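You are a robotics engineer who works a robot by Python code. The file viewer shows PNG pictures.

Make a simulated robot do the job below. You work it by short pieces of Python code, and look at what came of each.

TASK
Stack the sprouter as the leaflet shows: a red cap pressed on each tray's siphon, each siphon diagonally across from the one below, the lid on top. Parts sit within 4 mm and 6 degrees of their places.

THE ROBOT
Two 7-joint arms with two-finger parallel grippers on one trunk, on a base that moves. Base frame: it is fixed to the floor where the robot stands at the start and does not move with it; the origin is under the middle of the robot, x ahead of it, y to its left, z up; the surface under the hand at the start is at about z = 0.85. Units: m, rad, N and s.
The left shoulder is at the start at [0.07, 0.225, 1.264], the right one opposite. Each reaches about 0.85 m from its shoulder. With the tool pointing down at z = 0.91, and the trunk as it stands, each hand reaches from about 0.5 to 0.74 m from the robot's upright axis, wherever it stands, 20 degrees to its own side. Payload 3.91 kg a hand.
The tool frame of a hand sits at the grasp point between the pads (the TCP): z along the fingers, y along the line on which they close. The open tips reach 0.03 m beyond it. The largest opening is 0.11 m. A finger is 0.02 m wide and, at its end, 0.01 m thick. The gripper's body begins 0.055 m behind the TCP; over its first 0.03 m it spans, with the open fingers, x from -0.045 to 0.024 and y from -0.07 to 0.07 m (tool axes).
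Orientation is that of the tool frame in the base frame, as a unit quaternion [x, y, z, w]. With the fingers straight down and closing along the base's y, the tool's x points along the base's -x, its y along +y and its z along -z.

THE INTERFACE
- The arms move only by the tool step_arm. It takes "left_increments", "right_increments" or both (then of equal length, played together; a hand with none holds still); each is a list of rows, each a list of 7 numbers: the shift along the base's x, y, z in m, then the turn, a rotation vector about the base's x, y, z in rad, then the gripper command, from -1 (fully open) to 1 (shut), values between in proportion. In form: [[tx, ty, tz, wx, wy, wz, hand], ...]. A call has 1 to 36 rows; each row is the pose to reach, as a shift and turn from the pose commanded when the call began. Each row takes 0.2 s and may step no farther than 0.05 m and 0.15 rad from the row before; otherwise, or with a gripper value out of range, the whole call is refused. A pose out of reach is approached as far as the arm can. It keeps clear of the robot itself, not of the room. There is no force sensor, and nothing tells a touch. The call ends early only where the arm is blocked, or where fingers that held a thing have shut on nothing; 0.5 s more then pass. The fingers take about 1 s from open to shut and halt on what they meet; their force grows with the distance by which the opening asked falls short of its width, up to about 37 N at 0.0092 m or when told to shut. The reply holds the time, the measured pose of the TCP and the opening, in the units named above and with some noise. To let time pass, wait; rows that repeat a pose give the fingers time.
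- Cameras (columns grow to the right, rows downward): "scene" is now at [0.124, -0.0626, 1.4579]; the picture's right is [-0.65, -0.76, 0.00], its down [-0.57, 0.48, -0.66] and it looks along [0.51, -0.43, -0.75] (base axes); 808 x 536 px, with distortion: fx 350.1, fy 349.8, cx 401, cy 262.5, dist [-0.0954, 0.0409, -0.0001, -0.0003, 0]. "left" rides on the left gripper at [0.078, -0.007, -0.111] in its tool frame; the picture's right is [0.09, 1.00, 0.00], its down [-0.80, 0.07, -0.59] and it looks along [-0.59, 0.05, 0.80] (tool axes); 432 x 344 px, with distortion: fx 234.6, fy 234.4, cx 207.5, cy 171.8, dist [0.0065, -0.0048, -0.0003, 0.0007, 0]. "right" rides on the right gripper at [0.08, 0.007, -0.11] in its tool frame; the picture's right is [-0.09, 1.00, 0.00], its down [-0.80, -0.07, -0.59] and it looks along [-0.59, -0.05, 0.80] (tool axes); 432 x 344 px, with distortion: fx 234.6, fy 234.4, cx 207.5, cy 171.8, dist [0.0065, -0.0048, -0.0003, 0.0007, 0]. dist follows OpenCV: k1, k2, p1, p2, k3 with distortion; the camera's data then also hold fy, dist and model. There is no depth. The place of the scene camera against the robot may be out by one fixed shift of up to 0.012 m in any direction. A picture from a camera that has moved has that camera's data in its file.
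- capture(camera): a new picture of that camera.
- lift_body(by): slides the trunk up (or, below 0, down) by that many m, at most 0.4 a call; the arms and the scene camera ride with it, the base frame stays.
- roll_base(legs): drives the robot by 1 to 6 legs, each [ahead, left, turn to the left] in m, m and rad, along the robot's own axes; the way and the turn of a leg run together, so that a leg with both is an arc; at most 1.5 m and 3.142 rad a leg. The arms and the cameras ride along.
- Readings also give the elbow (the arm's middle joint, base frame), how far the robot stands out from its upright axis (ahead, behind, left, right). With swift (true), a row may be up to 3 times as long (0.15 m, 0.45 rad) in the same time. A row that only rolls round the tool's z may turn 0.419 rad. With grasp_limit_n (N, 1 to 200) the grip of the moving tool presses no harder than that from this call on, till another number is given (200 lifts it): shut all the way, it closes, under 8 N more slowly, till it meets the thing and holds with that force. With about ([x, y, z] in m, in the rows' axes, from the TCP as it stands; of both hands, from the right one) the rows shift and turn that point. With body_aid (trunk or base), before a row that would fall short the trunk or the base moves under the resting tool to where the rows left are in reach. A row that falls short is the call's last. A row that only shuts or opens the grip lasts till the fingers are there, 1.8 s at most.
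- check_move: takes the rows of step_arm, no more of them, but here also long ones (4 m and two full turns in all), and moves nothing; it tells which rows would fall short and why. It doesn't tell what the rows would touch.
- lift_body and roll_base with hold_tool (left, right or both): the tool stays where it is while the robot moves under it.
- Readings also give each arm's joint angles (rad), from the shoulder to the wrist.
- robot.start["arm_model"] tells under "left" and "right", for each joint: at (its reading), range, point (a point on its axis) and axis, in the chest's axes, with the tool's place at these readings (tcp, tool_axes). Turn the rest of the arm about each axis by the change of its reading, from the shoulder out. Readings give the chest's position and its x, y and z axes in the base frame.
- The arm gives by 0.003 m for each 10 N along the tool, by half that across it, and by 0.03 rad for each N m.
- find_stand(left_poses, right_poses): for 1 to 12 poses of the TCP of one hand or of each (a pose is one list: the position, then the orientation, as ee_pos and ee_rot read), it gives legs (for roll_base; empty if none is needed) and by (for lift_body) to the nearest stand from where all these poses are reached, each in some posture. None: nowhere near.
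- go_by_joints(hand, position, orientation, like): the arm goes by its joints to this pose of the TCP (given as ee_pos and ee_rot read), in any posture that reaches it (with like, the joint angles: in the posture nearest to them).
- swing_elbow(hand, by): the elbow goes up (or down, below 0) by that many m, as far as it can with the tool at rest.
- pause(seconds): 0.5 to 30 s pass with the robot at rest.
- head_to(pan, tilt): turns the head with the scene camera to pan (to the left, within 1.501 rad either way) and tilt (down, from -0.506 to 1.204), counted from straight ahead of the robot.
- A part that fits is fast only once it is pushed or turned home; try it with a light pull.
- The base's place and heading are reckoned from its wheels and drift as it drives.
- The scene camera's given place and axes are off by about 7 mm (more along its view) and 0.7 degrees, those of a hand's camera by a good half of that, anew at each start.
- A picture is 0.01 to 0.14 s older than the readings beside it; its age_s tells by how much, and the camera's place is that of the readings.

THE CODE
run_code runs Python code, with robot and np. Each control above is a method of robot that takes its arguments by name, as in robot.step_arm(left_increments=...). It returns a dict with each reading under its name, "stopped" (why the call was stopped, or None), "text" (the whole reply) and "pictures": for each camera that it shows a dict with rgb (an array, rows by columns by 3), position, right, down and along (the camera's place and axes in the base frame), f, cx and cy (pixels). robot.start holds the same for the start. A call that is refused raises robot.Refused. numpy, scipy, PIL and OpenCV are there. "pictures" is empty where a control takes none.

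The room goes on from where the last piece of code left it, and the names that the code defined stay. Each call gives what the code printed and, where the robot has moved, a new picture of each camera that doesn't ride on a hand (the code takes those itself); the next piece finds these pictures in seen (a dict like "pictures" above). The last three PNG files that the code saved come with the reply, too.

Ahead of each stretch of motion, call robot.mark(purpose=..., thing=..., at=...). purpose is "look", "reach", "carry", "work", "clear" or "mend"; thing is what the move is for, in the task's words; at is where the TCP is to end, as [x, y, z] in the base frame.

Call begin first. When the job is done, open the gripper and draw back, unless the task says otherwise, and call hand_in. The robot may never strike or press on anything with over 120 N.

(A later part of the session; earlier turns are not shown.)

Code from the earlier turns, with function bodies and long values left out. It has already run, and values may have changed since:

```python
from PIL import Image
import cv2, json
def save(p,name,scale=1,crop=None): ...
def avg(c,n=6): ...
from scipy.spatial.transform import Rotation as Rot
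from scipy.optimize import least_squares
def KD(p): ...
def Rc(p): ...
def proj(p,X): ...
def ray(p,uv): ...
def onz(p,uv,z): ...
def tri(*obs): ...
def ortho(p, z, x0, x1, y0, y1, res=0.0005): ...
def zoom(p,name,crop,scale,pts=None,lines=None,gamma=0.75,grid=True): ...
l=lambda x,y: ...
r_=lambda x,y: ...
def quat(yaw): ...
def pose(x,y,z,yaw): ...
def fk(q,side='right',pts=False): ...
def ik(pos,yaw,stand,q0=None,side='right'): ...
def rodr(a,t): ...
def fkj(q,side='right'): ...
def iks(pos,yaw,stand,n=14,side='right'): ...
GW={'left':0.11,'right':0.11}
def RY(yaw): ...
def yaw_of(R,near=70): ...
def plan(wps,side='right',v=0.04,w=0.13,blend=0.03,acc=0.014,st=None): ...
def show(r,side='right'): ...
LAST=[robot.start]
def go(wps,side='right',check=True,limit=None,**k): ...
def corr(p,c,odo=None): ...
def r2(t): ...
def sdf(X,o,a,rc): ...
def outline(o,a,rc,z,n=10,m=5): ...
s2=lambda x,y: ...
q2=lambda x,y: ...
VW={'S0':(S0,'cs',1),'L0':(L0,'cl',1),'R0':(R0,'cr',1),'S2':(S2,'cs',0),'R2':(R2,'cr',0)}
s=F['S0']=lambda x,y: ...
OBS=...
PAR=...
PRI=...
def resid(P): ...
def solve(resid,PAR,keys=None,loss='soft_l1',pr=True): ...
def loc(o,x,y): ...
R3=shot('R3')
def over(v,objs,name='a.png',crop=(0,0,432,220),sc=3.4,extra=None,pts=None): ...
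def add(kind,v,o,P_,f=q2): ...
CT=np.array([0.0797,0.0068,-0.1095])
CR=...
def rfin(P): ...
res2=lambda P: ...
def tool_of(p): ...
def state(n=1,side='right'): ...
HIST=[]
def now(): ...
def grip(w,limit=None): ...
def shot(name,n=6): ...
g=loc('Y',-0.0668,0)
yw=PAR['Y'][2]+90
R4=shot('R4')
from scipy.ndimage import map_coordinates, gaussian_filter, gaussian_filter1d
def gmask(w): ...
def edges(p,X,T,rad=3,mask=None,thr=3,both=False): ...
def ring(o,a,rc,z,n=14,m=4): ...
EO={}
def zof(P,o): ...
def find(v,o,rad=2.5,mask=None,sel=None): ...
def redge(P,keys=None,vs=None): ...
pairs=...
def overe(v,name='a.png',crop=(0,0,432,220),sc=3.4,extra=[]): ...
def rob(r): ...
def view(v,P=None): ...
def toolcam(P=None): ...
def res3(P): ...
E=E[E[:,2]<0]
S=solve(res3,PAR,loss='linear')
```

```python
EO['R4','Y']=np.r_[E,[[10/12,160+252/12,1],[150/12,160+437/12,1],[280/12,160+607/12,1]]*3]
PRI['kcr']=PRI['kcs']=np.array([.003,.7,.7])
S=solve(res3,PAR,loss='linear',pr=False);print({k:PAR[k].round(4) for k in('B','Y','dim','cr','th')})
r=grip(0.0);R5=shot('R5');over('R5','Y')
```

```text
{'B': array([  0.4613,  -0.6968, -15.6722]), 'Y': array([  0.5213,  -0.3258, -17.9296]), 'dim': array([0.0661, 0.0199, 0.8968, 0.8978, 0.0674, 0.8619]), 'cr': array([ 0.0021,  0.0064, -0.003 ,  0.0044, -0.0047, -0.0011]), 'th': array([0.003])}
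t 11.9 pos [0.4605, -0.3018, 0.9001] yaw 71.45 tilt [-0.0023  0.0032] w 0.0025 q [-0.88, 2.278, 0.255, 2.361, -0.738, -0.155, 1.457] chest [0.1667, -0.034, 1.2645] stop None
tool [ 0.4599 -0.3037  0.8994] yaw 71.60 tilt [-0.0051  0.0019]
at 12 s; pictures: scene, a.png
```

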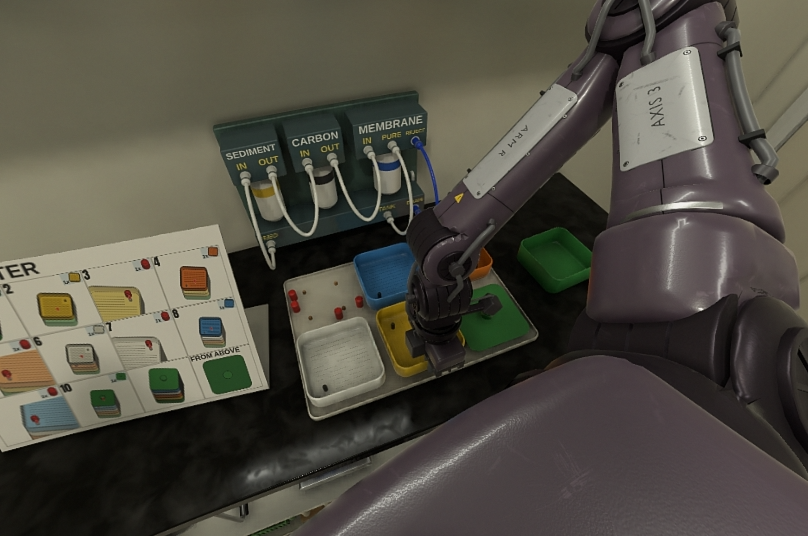

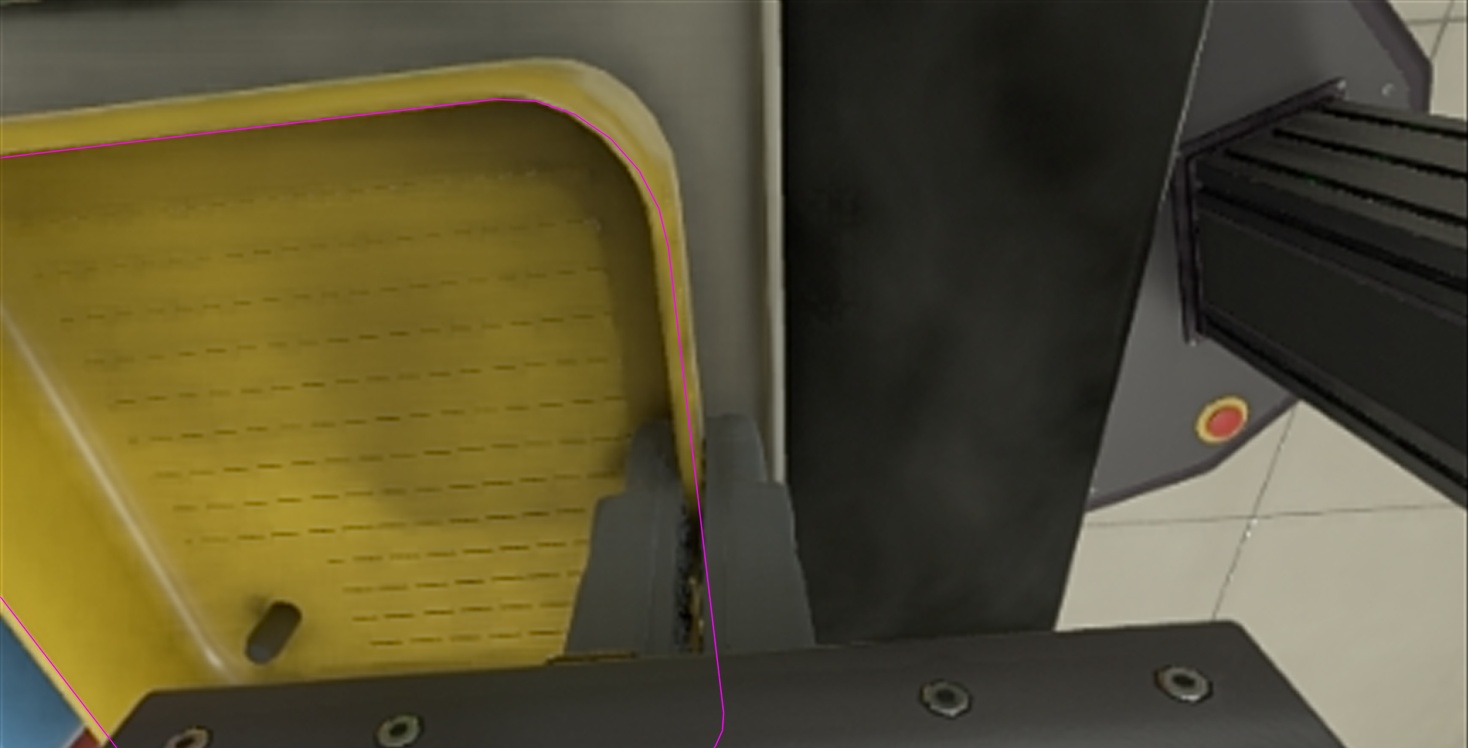

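```python
def state(n=1,side='right'):
    p=robot.capture(camera='right')['pictures']['right'];tp,tR=tool_of(p);r=LAST[-1]
    return (tp+r['right_ee_pos'])/2,Rot.from_quat([tR.as_quat(),r['right_ee_rot']]).mean(),r
def shot(name,n=6):
    p=avg('right',n);a,b=tool_of(p);r=LAST[-1]
    HIST.append(np.r_[b.inv().apply(r['right_ee_pos']-a),(b.inv()*Rot.from_quat(r['right_ee_rot'])).as_rotvec()])
    tp,tR,_=state();M=tR.as_matrix();C=M@CR
    p.update(tp=tp,tR=M,w=r['right_gripper_width'],position=tp+M@CT,right=C[:,0],down=C[:,1],along=C[:,2]);VW[name]=(p,'cr',0)
    y=yaw_of(tR);print(name,'tool',tp.round(4),'yaw %.2f'%y,'tilt',(tR*RY(y).inv()).as_rotvec().round(4)[:2]);return p
def sshot(name):
    p=avg('scene');VW[name]=(p,'cs',0);return p
def tool_for(c,yaw,off):
    return np.array(c[:2])-RY(yaw).apply([off[0],off[1],0])[:2]
p0=state()[0];yb=PAR['B'][2];t=tool_for(PAR['B'],yb,(0.003,-0.0662));print(t)
robot.mark(purpose='carry',thing='yellow tray',at=[*map(float,t),0.938])
r=go([((p0[0],p0[1],0.975),71.5,0),((t[0],t[1],0.975),yb,0),((t[0],t[1],0.952),yb,0)],blend=0.025)
R6=shot('R6');S6=sshot('S6')
over('R6','B',extra=[outline(PAR['B'],.0677,.0215,.851)]);zoom(R6,'b.png',(0,0,432,220),3.4);over('S6','B','c.png',(470,170,650,320),7)
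```

```text
[ 0.48205127 -0.63392005]
17 rows; check: every row is in reach
t 16.5 pos [0.4815, -0.6323, 0.952] yaw -15.63 tilt [-0.0065 -0.0031] w 0.0025 q [0.035, 1.967, -0.658, 1.656, -0.918, 0.337, 1.904] chest [0.1668, -0.0363, 1.2634] stop None
R6 tool [ 0.4822 -0.6323  0.9522] yaw -15.59 tilt [-0.0068 -0.004 ]
at 17 s; pictures: scene, a.png, b.png, c.png
```

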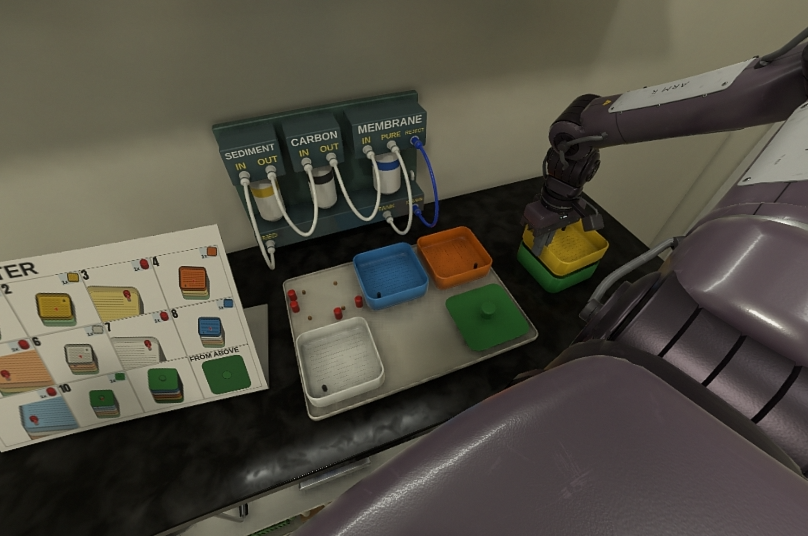

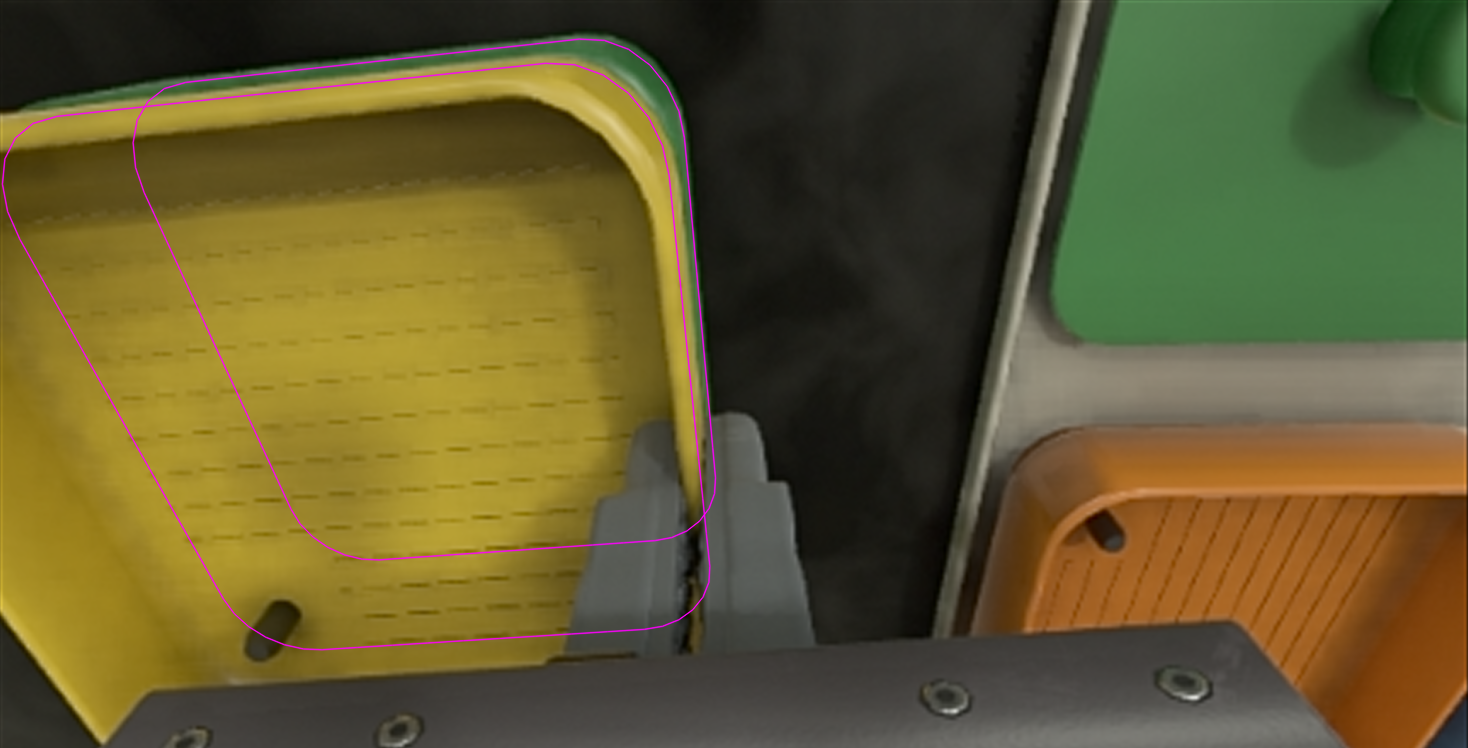

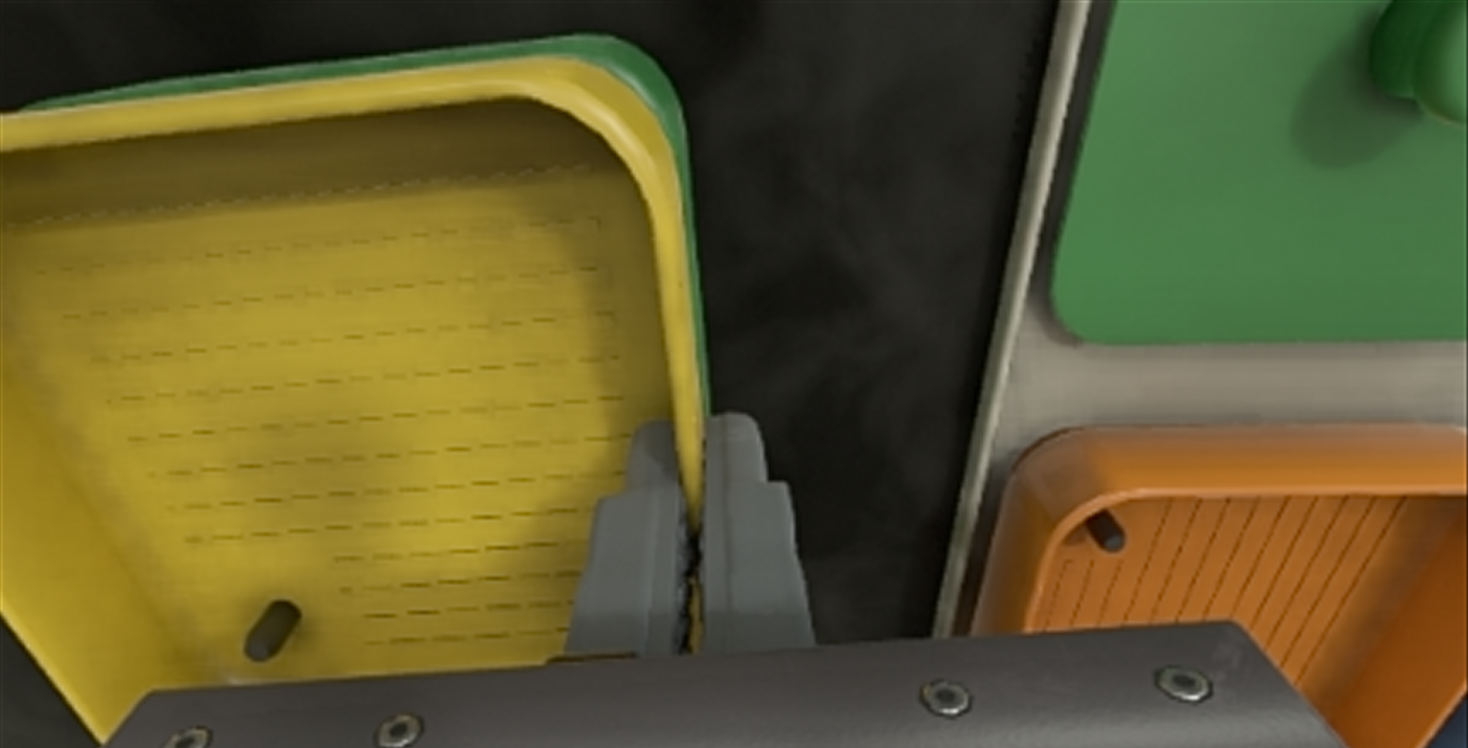

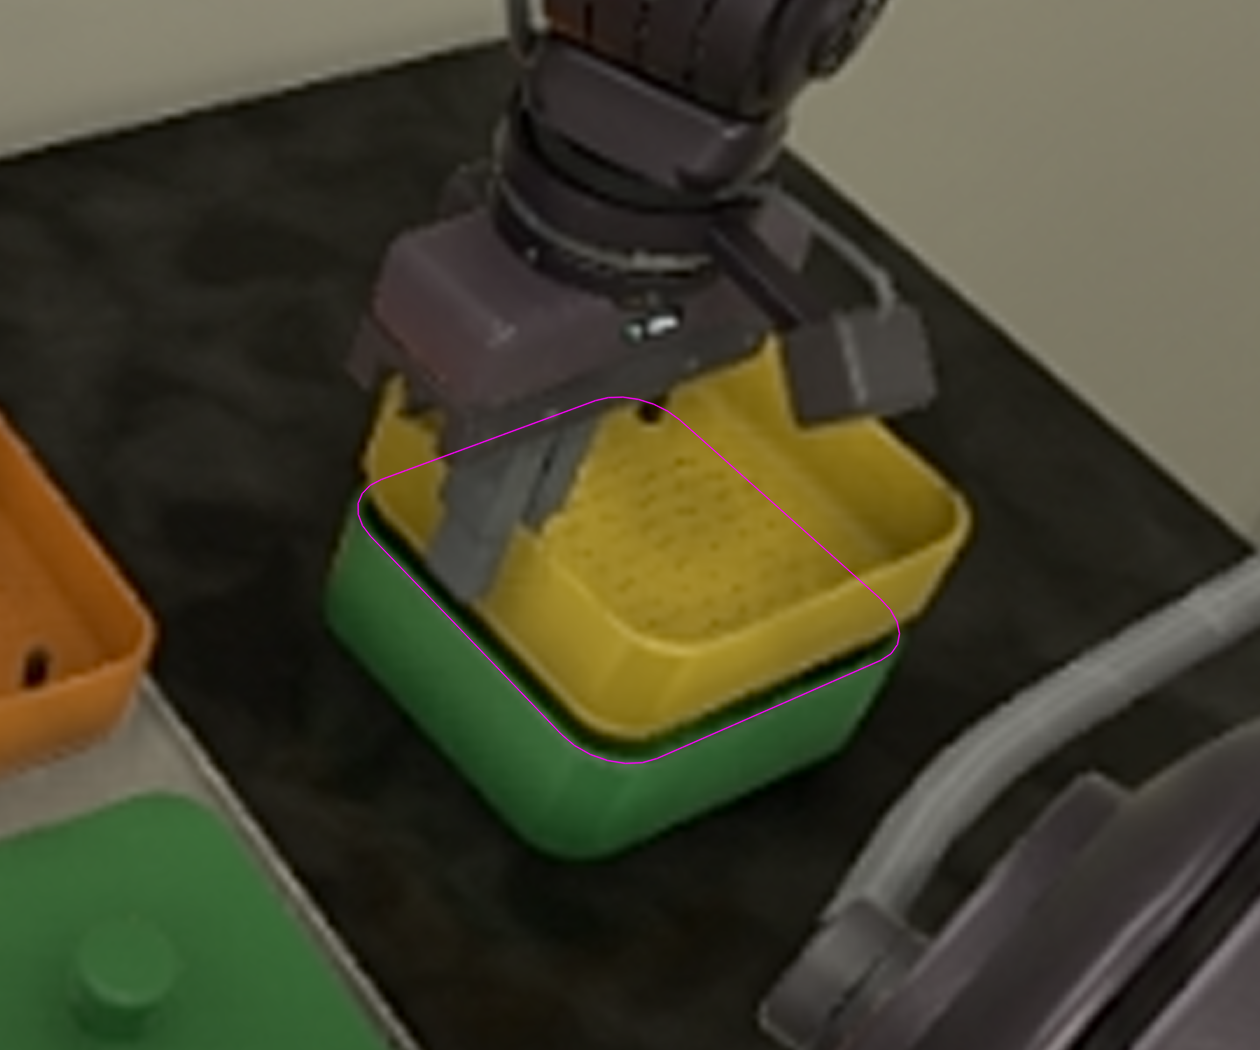

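```python
def fitring(v,o,a,z,rad=3,sel=None,near=True,its=2,thr=3):
    p=view(v);o=np.array(o,float);rc=0.02+a-0.0663;mask=gmask(p['w']) if 'w' in p else None
    for it in range(its):
        X,N,T=ring(o,a,rc,z,24,6);out=((p['position']-X)*N).sum(1);k=(out>0.002) if near else (out<-0.002)
        if sel is not None:k&=sel(X,N)
        e=edges(p,X[k],T[k],rad if it==0 else 1.5,mask,thr);W=onz(p,e,z)
        S=least_squares(lambda q:sdf(W,q,a,rc)/0.0003,o,loss='cauchy',x_scale=[.001,.001,1]);o=S.x
    print(' fit',o.round(4),'n',len(e),'med mm',(np.median(np.abs(S.fun))*.3).round(2));return o,e,proj(p,outline(o,a,rc,z))
A=fitring('R6',PAR['B'],.0677,.852)
tc=R6['tp']+R6['tR']@[.003,-.0662,.0026];o0=[tc[0],tc[1],-15.6];print(tc)
Bq=fitring('R6',o0,.0647,tc[2]);C=fitring('R6',Bq[0],.0677,tc[2]-.036)
zoom(R6,'a.png',(0,0,240,140),6,pts=np.r_[A[1],Bq[1],C[1]]);zoom(S6,'b.png',(505,205,620,300),11)
```

```text
fit [  0.4605  -0.6962 -15.723 ] n 47 med mm 0.08
[ 0.46156278 -0.69527477  0.94992522]
 fit [  0.461   -0.6948 -15.5706] n 30 med mm 0.04
 fit [  0.4613  -0.6957 -15.6374] n 39 med mm 0.04
at 17 s; pictures: a.png, b.png
```

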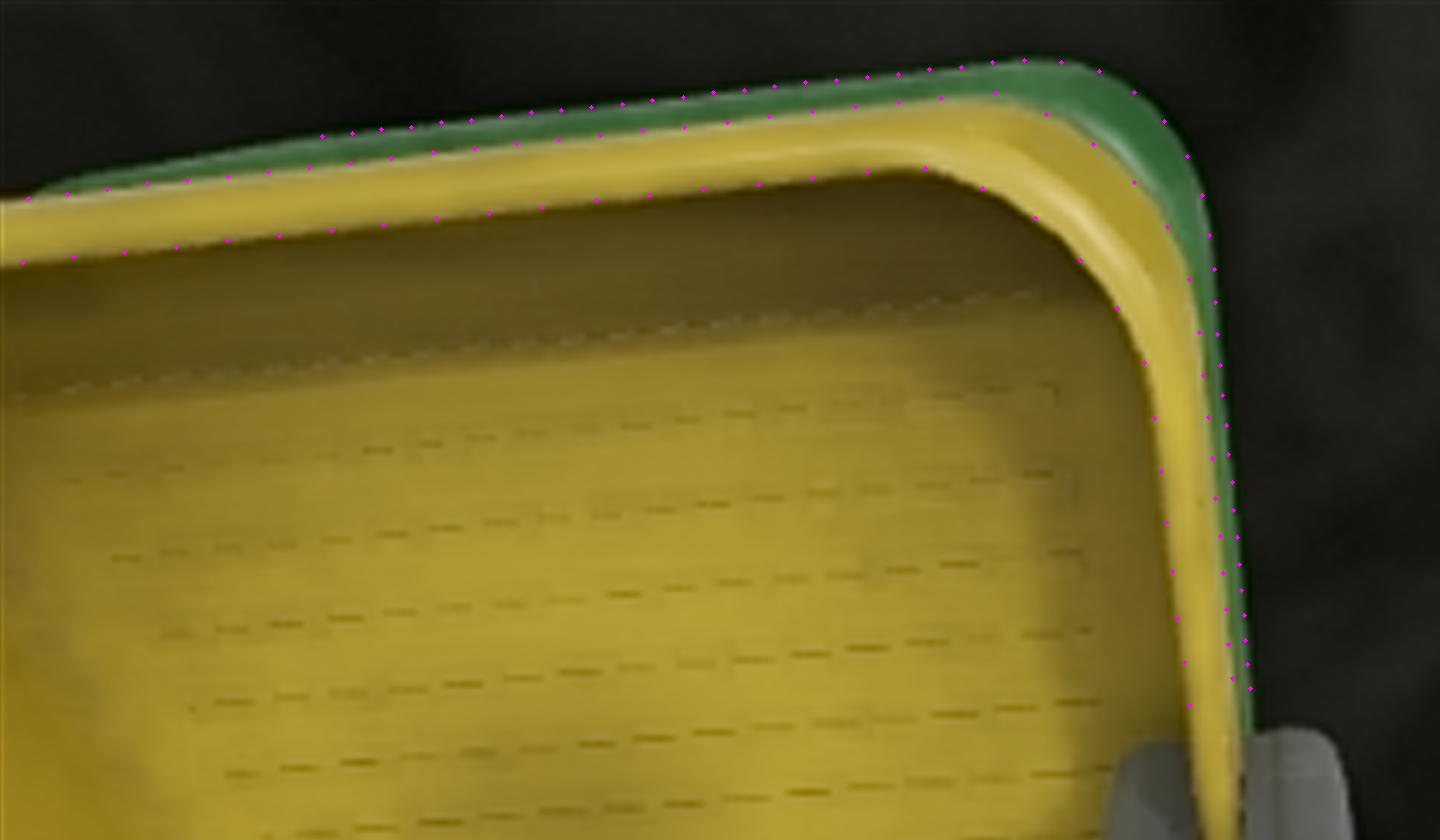

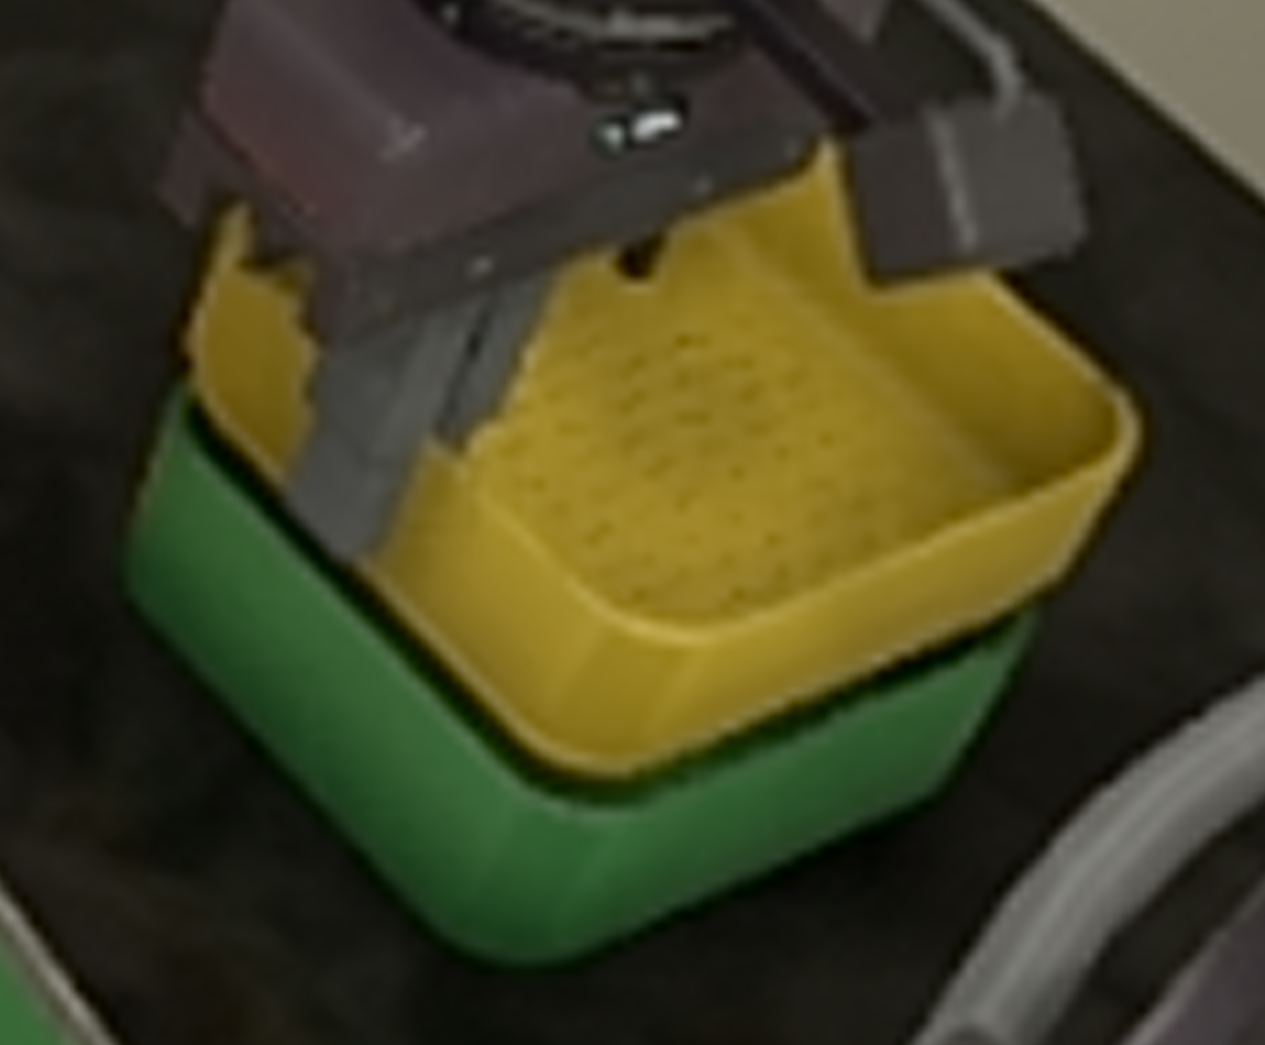

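```python
def zcorner(v,o,uvs,cx=-1,cy=1):
    p=view(v);c=o[:2]+r2(o[2])@(np.array([cx,cy])*(0.0462+0.0215*.707));n=np.r_[c-p['position'][:2],0];d=ray(p,uvs)
    return p['position']+d*(((np.r_[c,0]-p['position'])@n)/(d@n))[:,None]
z6=lambda x,y:[505+x/11,205+y/11]
print(zcorner('S6',PAR['B'],[z6(690,643),z6(608,777),z6(595,822),z6(523,966)]).round(4))
def side_view(v,o,z0,z1,name,res=0.00025):
    # unrolled outer wall (left side, corner, front side) as the scene camera sees it
    p=view(v);X=outline(o,.0677,.0215,0,370,135);X=X[505-100:505*2+370+100];zs=np.arange(z1,z0,-res)
    G=np.repeat(X[None],len(zs),0);G[...,2]=zs[:,None];uv=proj(p,G.reshape(-1,3)).reshape(*G.shape[:2],2).astype(np.float32)
    im=cv2.remap(((p['rgb']/255)**.7*255).astype(np.float32),uv[...,0],uv[...,1],cv2.INTER_CUBIC).clip(0,255).astype(np.uint8)
    for z in np.arange(np.ceil(z0*100)/100,z1,.01):
        y=int((z1-z)/res)
        for x in range(0,im.shape[1],130):cv2.line(im,(x,y),(x+12,y),(255,255,255),1)
        cv2.putText(im,'%.2f'%z,(14,y+4),0,.45,(255,255,255))
    Image.fromarray(im).save(name)
side_view('S6',PAR['B'],.84,.97,'a.png')
```

```text
[[ 0.4133 -0.6226  0.9497]
 [ 0.4156 -0.622   0.9112]
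 [ 0.4142 -0.6224  0.8991]
 [ 0.4142 -0.6224  0.8547]]
at 17 s; pictures: a.png
```

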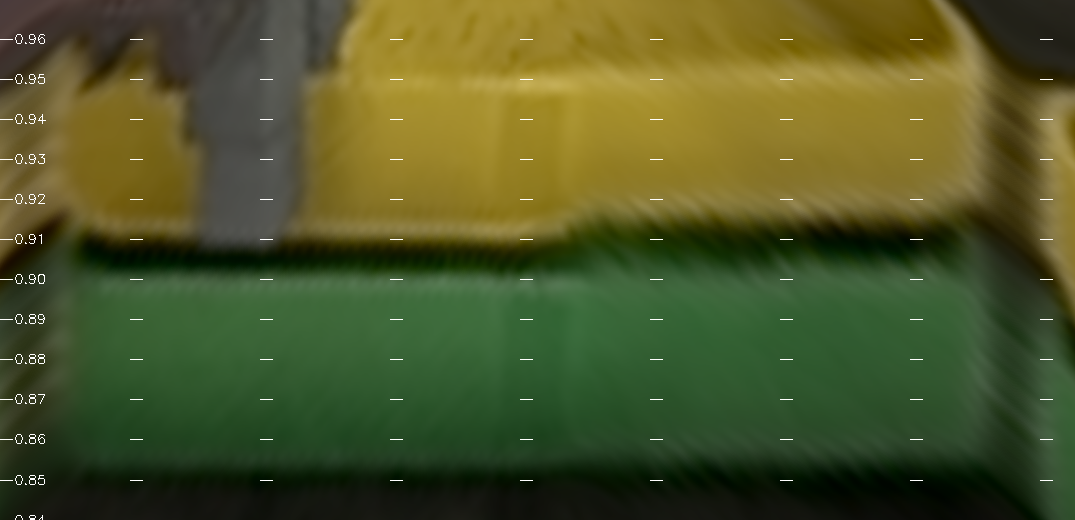

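```python
p0=state()[0];t=p0[:2]+[-0.0006,-0.001]
r=go([((*t,p0[2]-0.005),-15.7,0),((*t,p0[2]-0.0155),-15.7,0)],v=0.006,acc=0.004,blend=0.002)
R7=shot('R7');S7=sshot('S7')
side_view('S7',PAR['B'],.84,.97,'a.png');zoom(S7,'b.png',(505,205,620,300),9);zoom(R7,'c.png',(0,0,432,220),3.4)
```

```text
4 rows; check: every row is in reach
t 17.5 pos [0.4844, -0.6345, 0.9391] yaw -15.63 tilt [0.0025 0.0037] w 0.0025 q [-0.002, 1.927, -0.63, 1.62, -0.927, 0.325, 1.885] chest [0.1664, -0.0359, 1.2635] stop None
R7 tool [ 0.4833 -0.6348  0.9391] yaw -15.61 tilt [0.0015 0.0046]
at 18 s; pictures: scene, a.png, b.png, c.png
```

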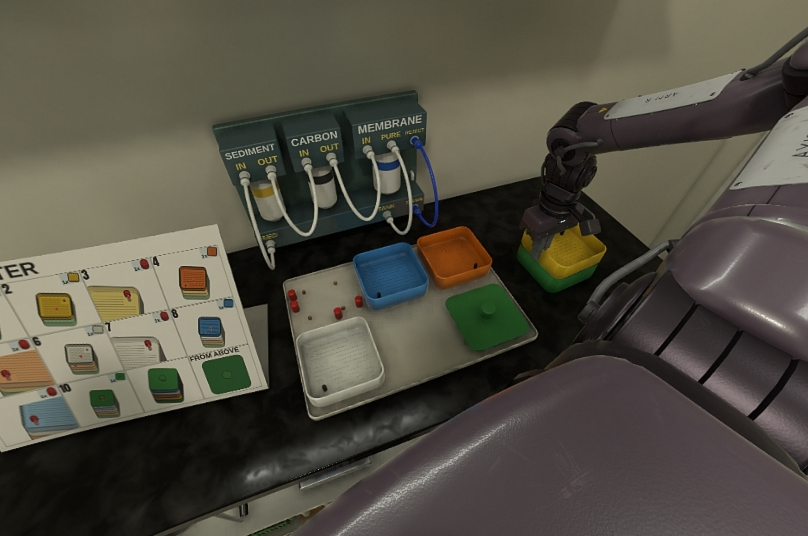

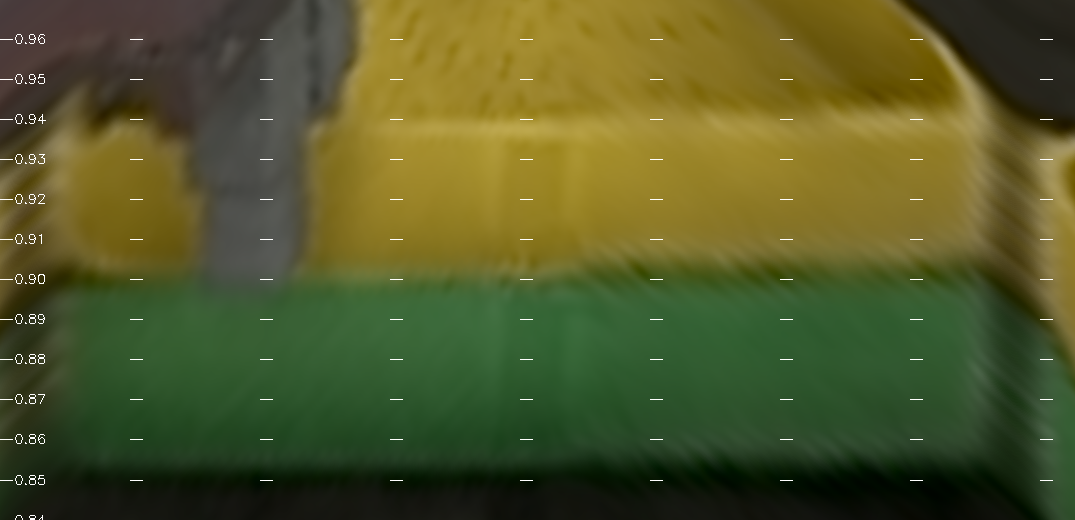

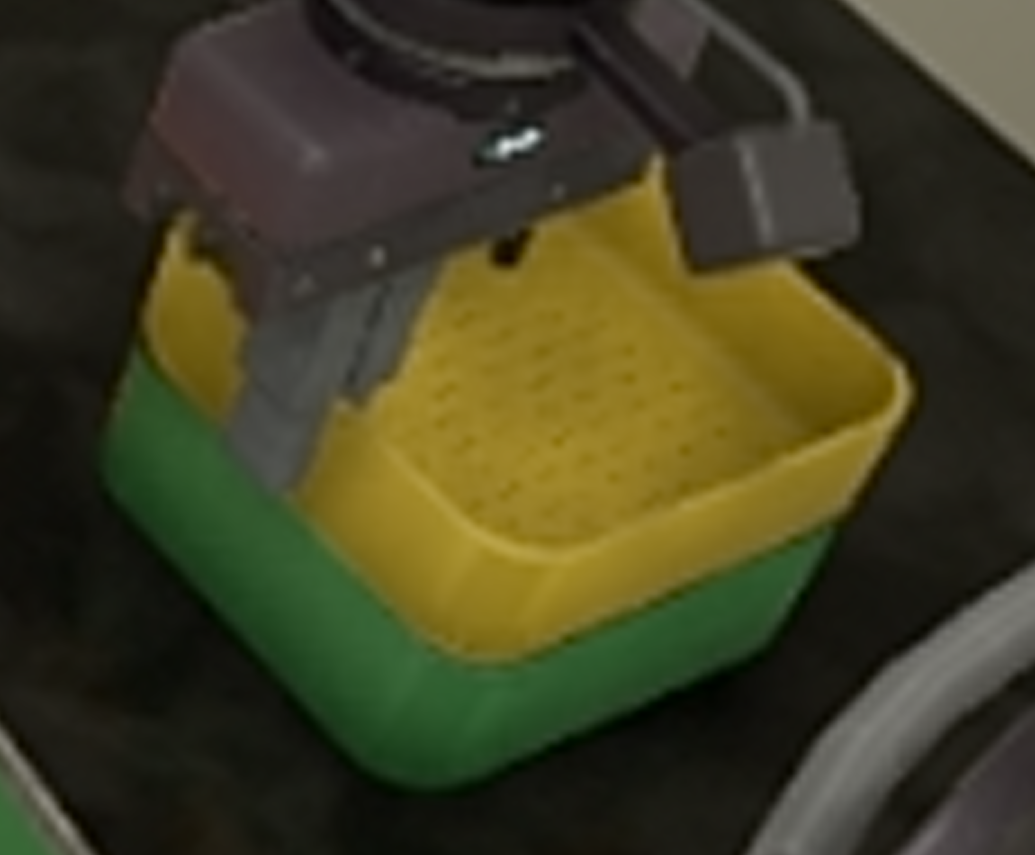

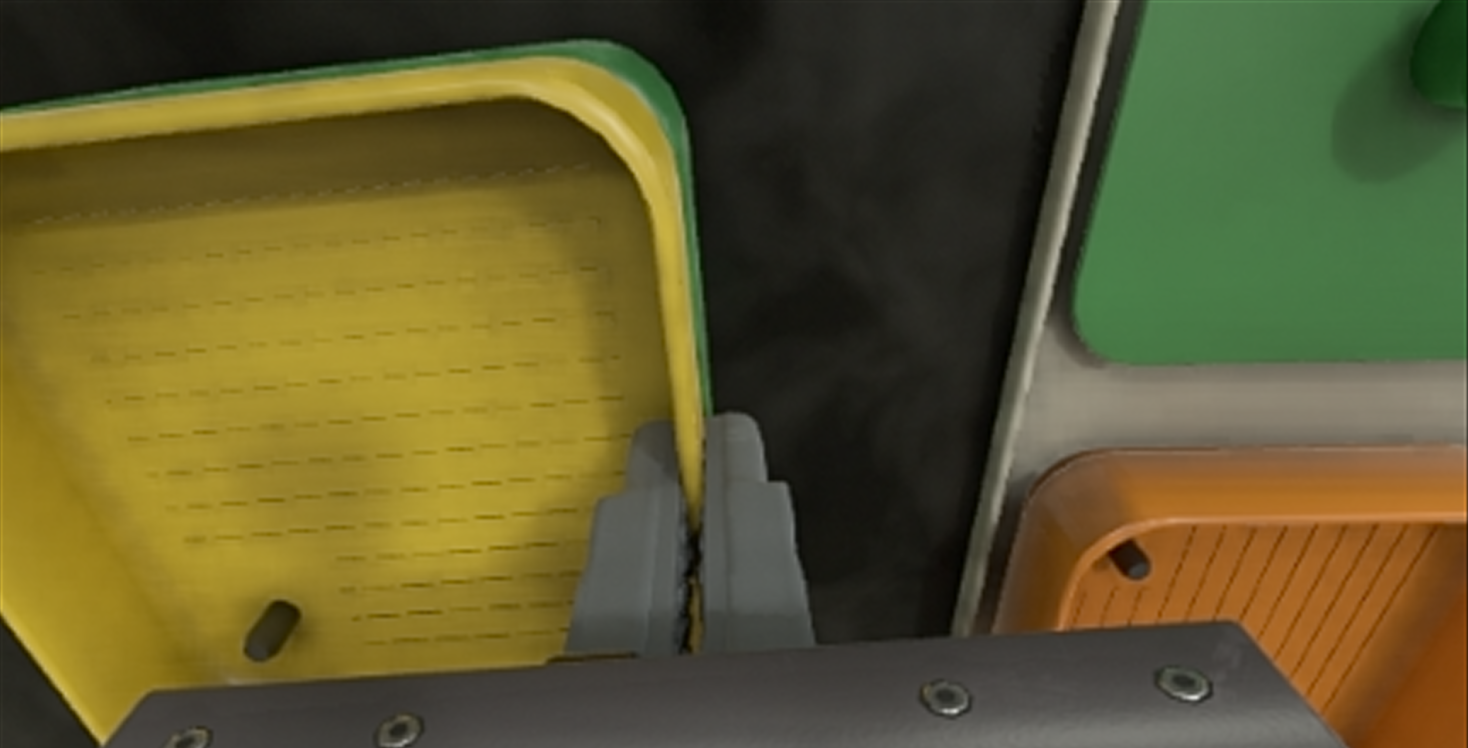

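```python
A=fitring('R7',PAR['B'],.0677,.852)
tc=R7['tp']+R7['tR']@[.003,-.0662,.0026];o0=[tc[0],tc[1],-15.6];print(tc)
Bq=fitring('R7',o0,.0647,tc[2]);C=fitring('R7',Bq[0],.0677,tc[2]-.036)
for v in('R6','R7'):
    PAR['d'+v]=np.zeros(6);PRI['d'+v]=np.array([.0005]*3+[.0015]*3);find(v,'O');find(v,'D')
for v in('S6','S7'):
    for o in 'OUWD':find(v,o,1.5)
S=solve(res3,PAR,loss='linear')
side_view('S2',PAR['W'],.84,.91,'a.png');side_view('S2',PAR['B'],.84,.91,'b.png');overe('R7','c.png',(250,0,432,200),5,extra=[outline(PAR['O'],.0677,.0215,z) for z in(.858,)])
```

```text
fit [  0.4617  -0.6972 -15.7629] n 46 med mm 0.07
[ 0.4626001  -0.69775039  0.93648225]
 fit [  0.4621  -0.6974 -15.6408] n 30 med mm 0.04
 fit [  0.4621  -0.6979 -15.7422] n 38 med mm 0.04
rms 0.412 1917
cs [ 0.0017  0.0151 -0.0086  0.0133 -0.0125  0.0106] +- [0.0015 0.0013 0.0023 0.0022 0.0024 0.0016]
cl [ 0.003  -0.0044 -0.0027  0.003   0.0031 -0.0011] +- [0.0022 0.0022 0.0017 0.0035 0.0041 0.0033]
cr [ 0.002   0.0063 -0.003   0.004  -0.0043 -0.0008] +- [0.0003 0.0005 0.0009 0.0025 0.0017 0.0013]
odo [-0.0037  0.0016 -0.0012] +- [0.0007 0.0008 0.0011]
B [  0.4618  -0.6973 -15.6776] +- [0.0008 0.0009 0.2852]
Y [  0.5215  -0.3256 -17.9368] +- [0.0005 0.0006 0.1648]
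O [  0.6194  -0.5179 -19.777 ] +- [0.0008 0.0006 0.2226]
U [  0.67    -0.3779 -19.9242] +- [0.0009 0.0007 0.2342]
W [  0.5728  -0.1825 -19.6891] +- [0.0008 0.0009 0.2287]
D [  0.4713  -0.4653 -19.6571] +- [0.0005 0.0005 0.236 ]
dim [0.0662 0.0202 0.8964 0.8963 0.0675 0.8612] +- [0.0002 0.0003 0.0011 0.0014 0.0003 0.0013]
seed1 [ 0.7651 -0.2149  0.8605] +- [0.0051 0.0018 0.0054]
seed2 [ 0.6997 -0.1912  0.8597] +- [0.0039 0.0015 0.0048]
seed3 [ 0.7433 -0.2812  0.8582] +- [0.0014 0.001  0.0015]
ys [ 0.5689 -0.301   0.8706] +- [0.0008 0.0007 0.0013]
ws [ 0.5492 -0.1342  0.8709] +- [0.0009 0.0011 0.0015]
os [ 0.5685 -0.5406  0.8722] +- [0.0012 0.001  0.0022]
knob [ 0.4701 -0.4649  0.887 ] +- [0.0008 0.0006 0.0016]
seed4 [ 0.676  -0.2577  0.859 ] +- [0.0014 0.001  0.0016]
fin [0.0098 0.0302 0.0009] +- [0.0001 0.0007 0.0002]
th [0.0029] +- [0.0002]
kcr [ 0.0014 -0.7215 -0.6926] +- [0.0022 0.4116 0.5441]
kcs [0.0034 0.0219 0.634 ] +- [0.0026 0.6434 0.6669]
dR0 [ 0.0002 -0.0001 -0.0001  0.0001  0.0004  0.0023] +- [0.0005 0.0005 0.0005 0.0014 0.0013 0.0016]
dR2 [ 0.0002  0.0002  0.0005 -0.0019  0.0009 -0.0001] +- [0.0005 0.0005 0.0005 0.0014 0.0012 0.0013]
dR3 [-0.0002  0.0002 -0.0007  0.     -0.0009 -0.0011] +- [0.0004 0.0004 0.0004 0.0016 0.0016 0.0016]
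dR4 [ 0.0003 -0.0004  0.0003  0.0009  0.0008  0.0007] +- [0.0004 0.0004 0.0005 0.0018 0.0018 0.0018]
dR6 [-0.      0.0004  0.0002 -0.0006 -0.0005  0.0004] +- [0.0005 0.0004 0.0005 0.0014 0.0013 0.0014]
dR7 [ 0.     -0.0003 -0.0002  0.0007  0.0003 -0.0003] +- [0.0005 0.0004 0.0005 0.0014 0.0013 0.0014]
at 18 s; pictures: a.png, b.png, c.png
```

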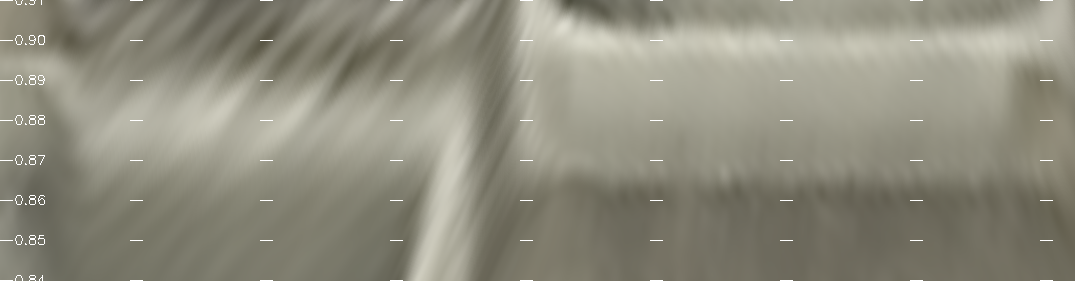

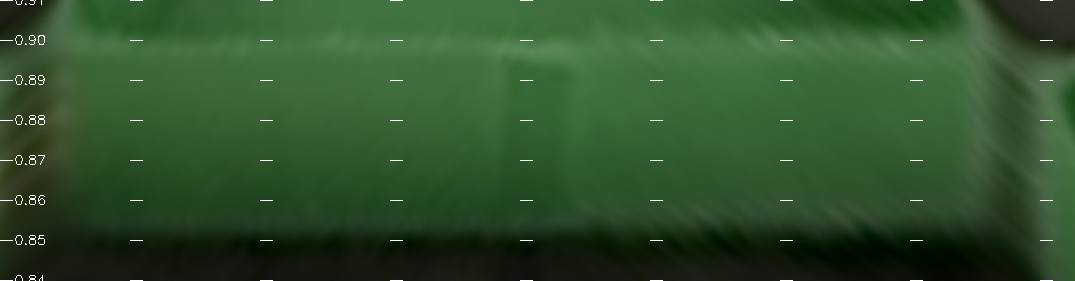

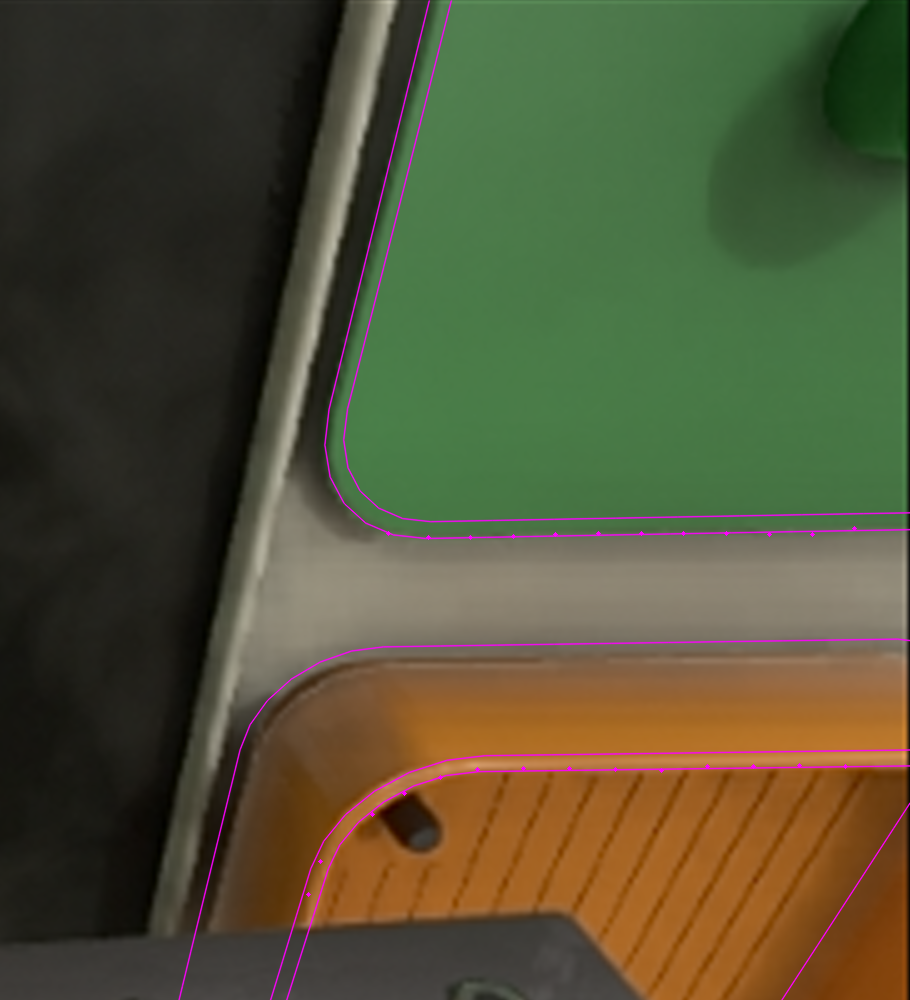

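```python
def nudge(d,n=2,w=(0,0,0),g=None):
    g=GW['right'] if g is None else g
    rows=[[*map(float,np.array(d)*(i+1)/n),*map(float,np.array(w)*(i+1)/n),float(np.clip(1-g/0.055,-1,1))] for i in range(n)]
    r=robot.step_arm(right_increments=rows);GW['right']=g;LAST.append(r);show(r);return r
nudge((-0.0003,0.0005,-0.004),3)
R8=shot('R8');S8=sshot('S8')
side_view('S8',PAR['B'],.84,.97,'a.png');zoom(S8,'b.png',(505,205,620,300),9);zoom(R8,'c.png',(0,0,432,220),3.4)
A=fitring('R8',PAR['B'],.0677,.852)
tc=R8['tp']+R8['tR']@[.003,-.0662,.0026];o0=[tc[0],tc[1],-15.6];print(tc)
Bq=fitring('R8',o0,.0647,tc[2]);C=fitring('R8',Bq[0],.0677,tc[2]-.036)
```

```text
t 18.4 pos [0.4844, -0.6344, 0.939] yaw -15.63 tilt [0.0005 0.004 ] w 0.0025 q [-0.007, 1.922, -0.625, 1.613, -0.929, 0.325, 1.881] chest [0.1653, -0.0345, 1.2636] stop None
R8 tool [ 0.4834 -0.6347  0.939 ] yaw -15.61 tilt [-0.0002  0.0049]
 fit [  0.4617  -0.6973 -15.7733] n 46 med mm 0.07
[ 0.46263702 -0.69768682  0.9365091 ]
 fit [  0.4621  -0.6973 -15.6288] n 30 med mm 0.04
 fit [  0.4621  -0.6979 -15.7552] n 39 med mm 0.06
at 18 s; pictures: scene, a.png, b.png, c.png
```

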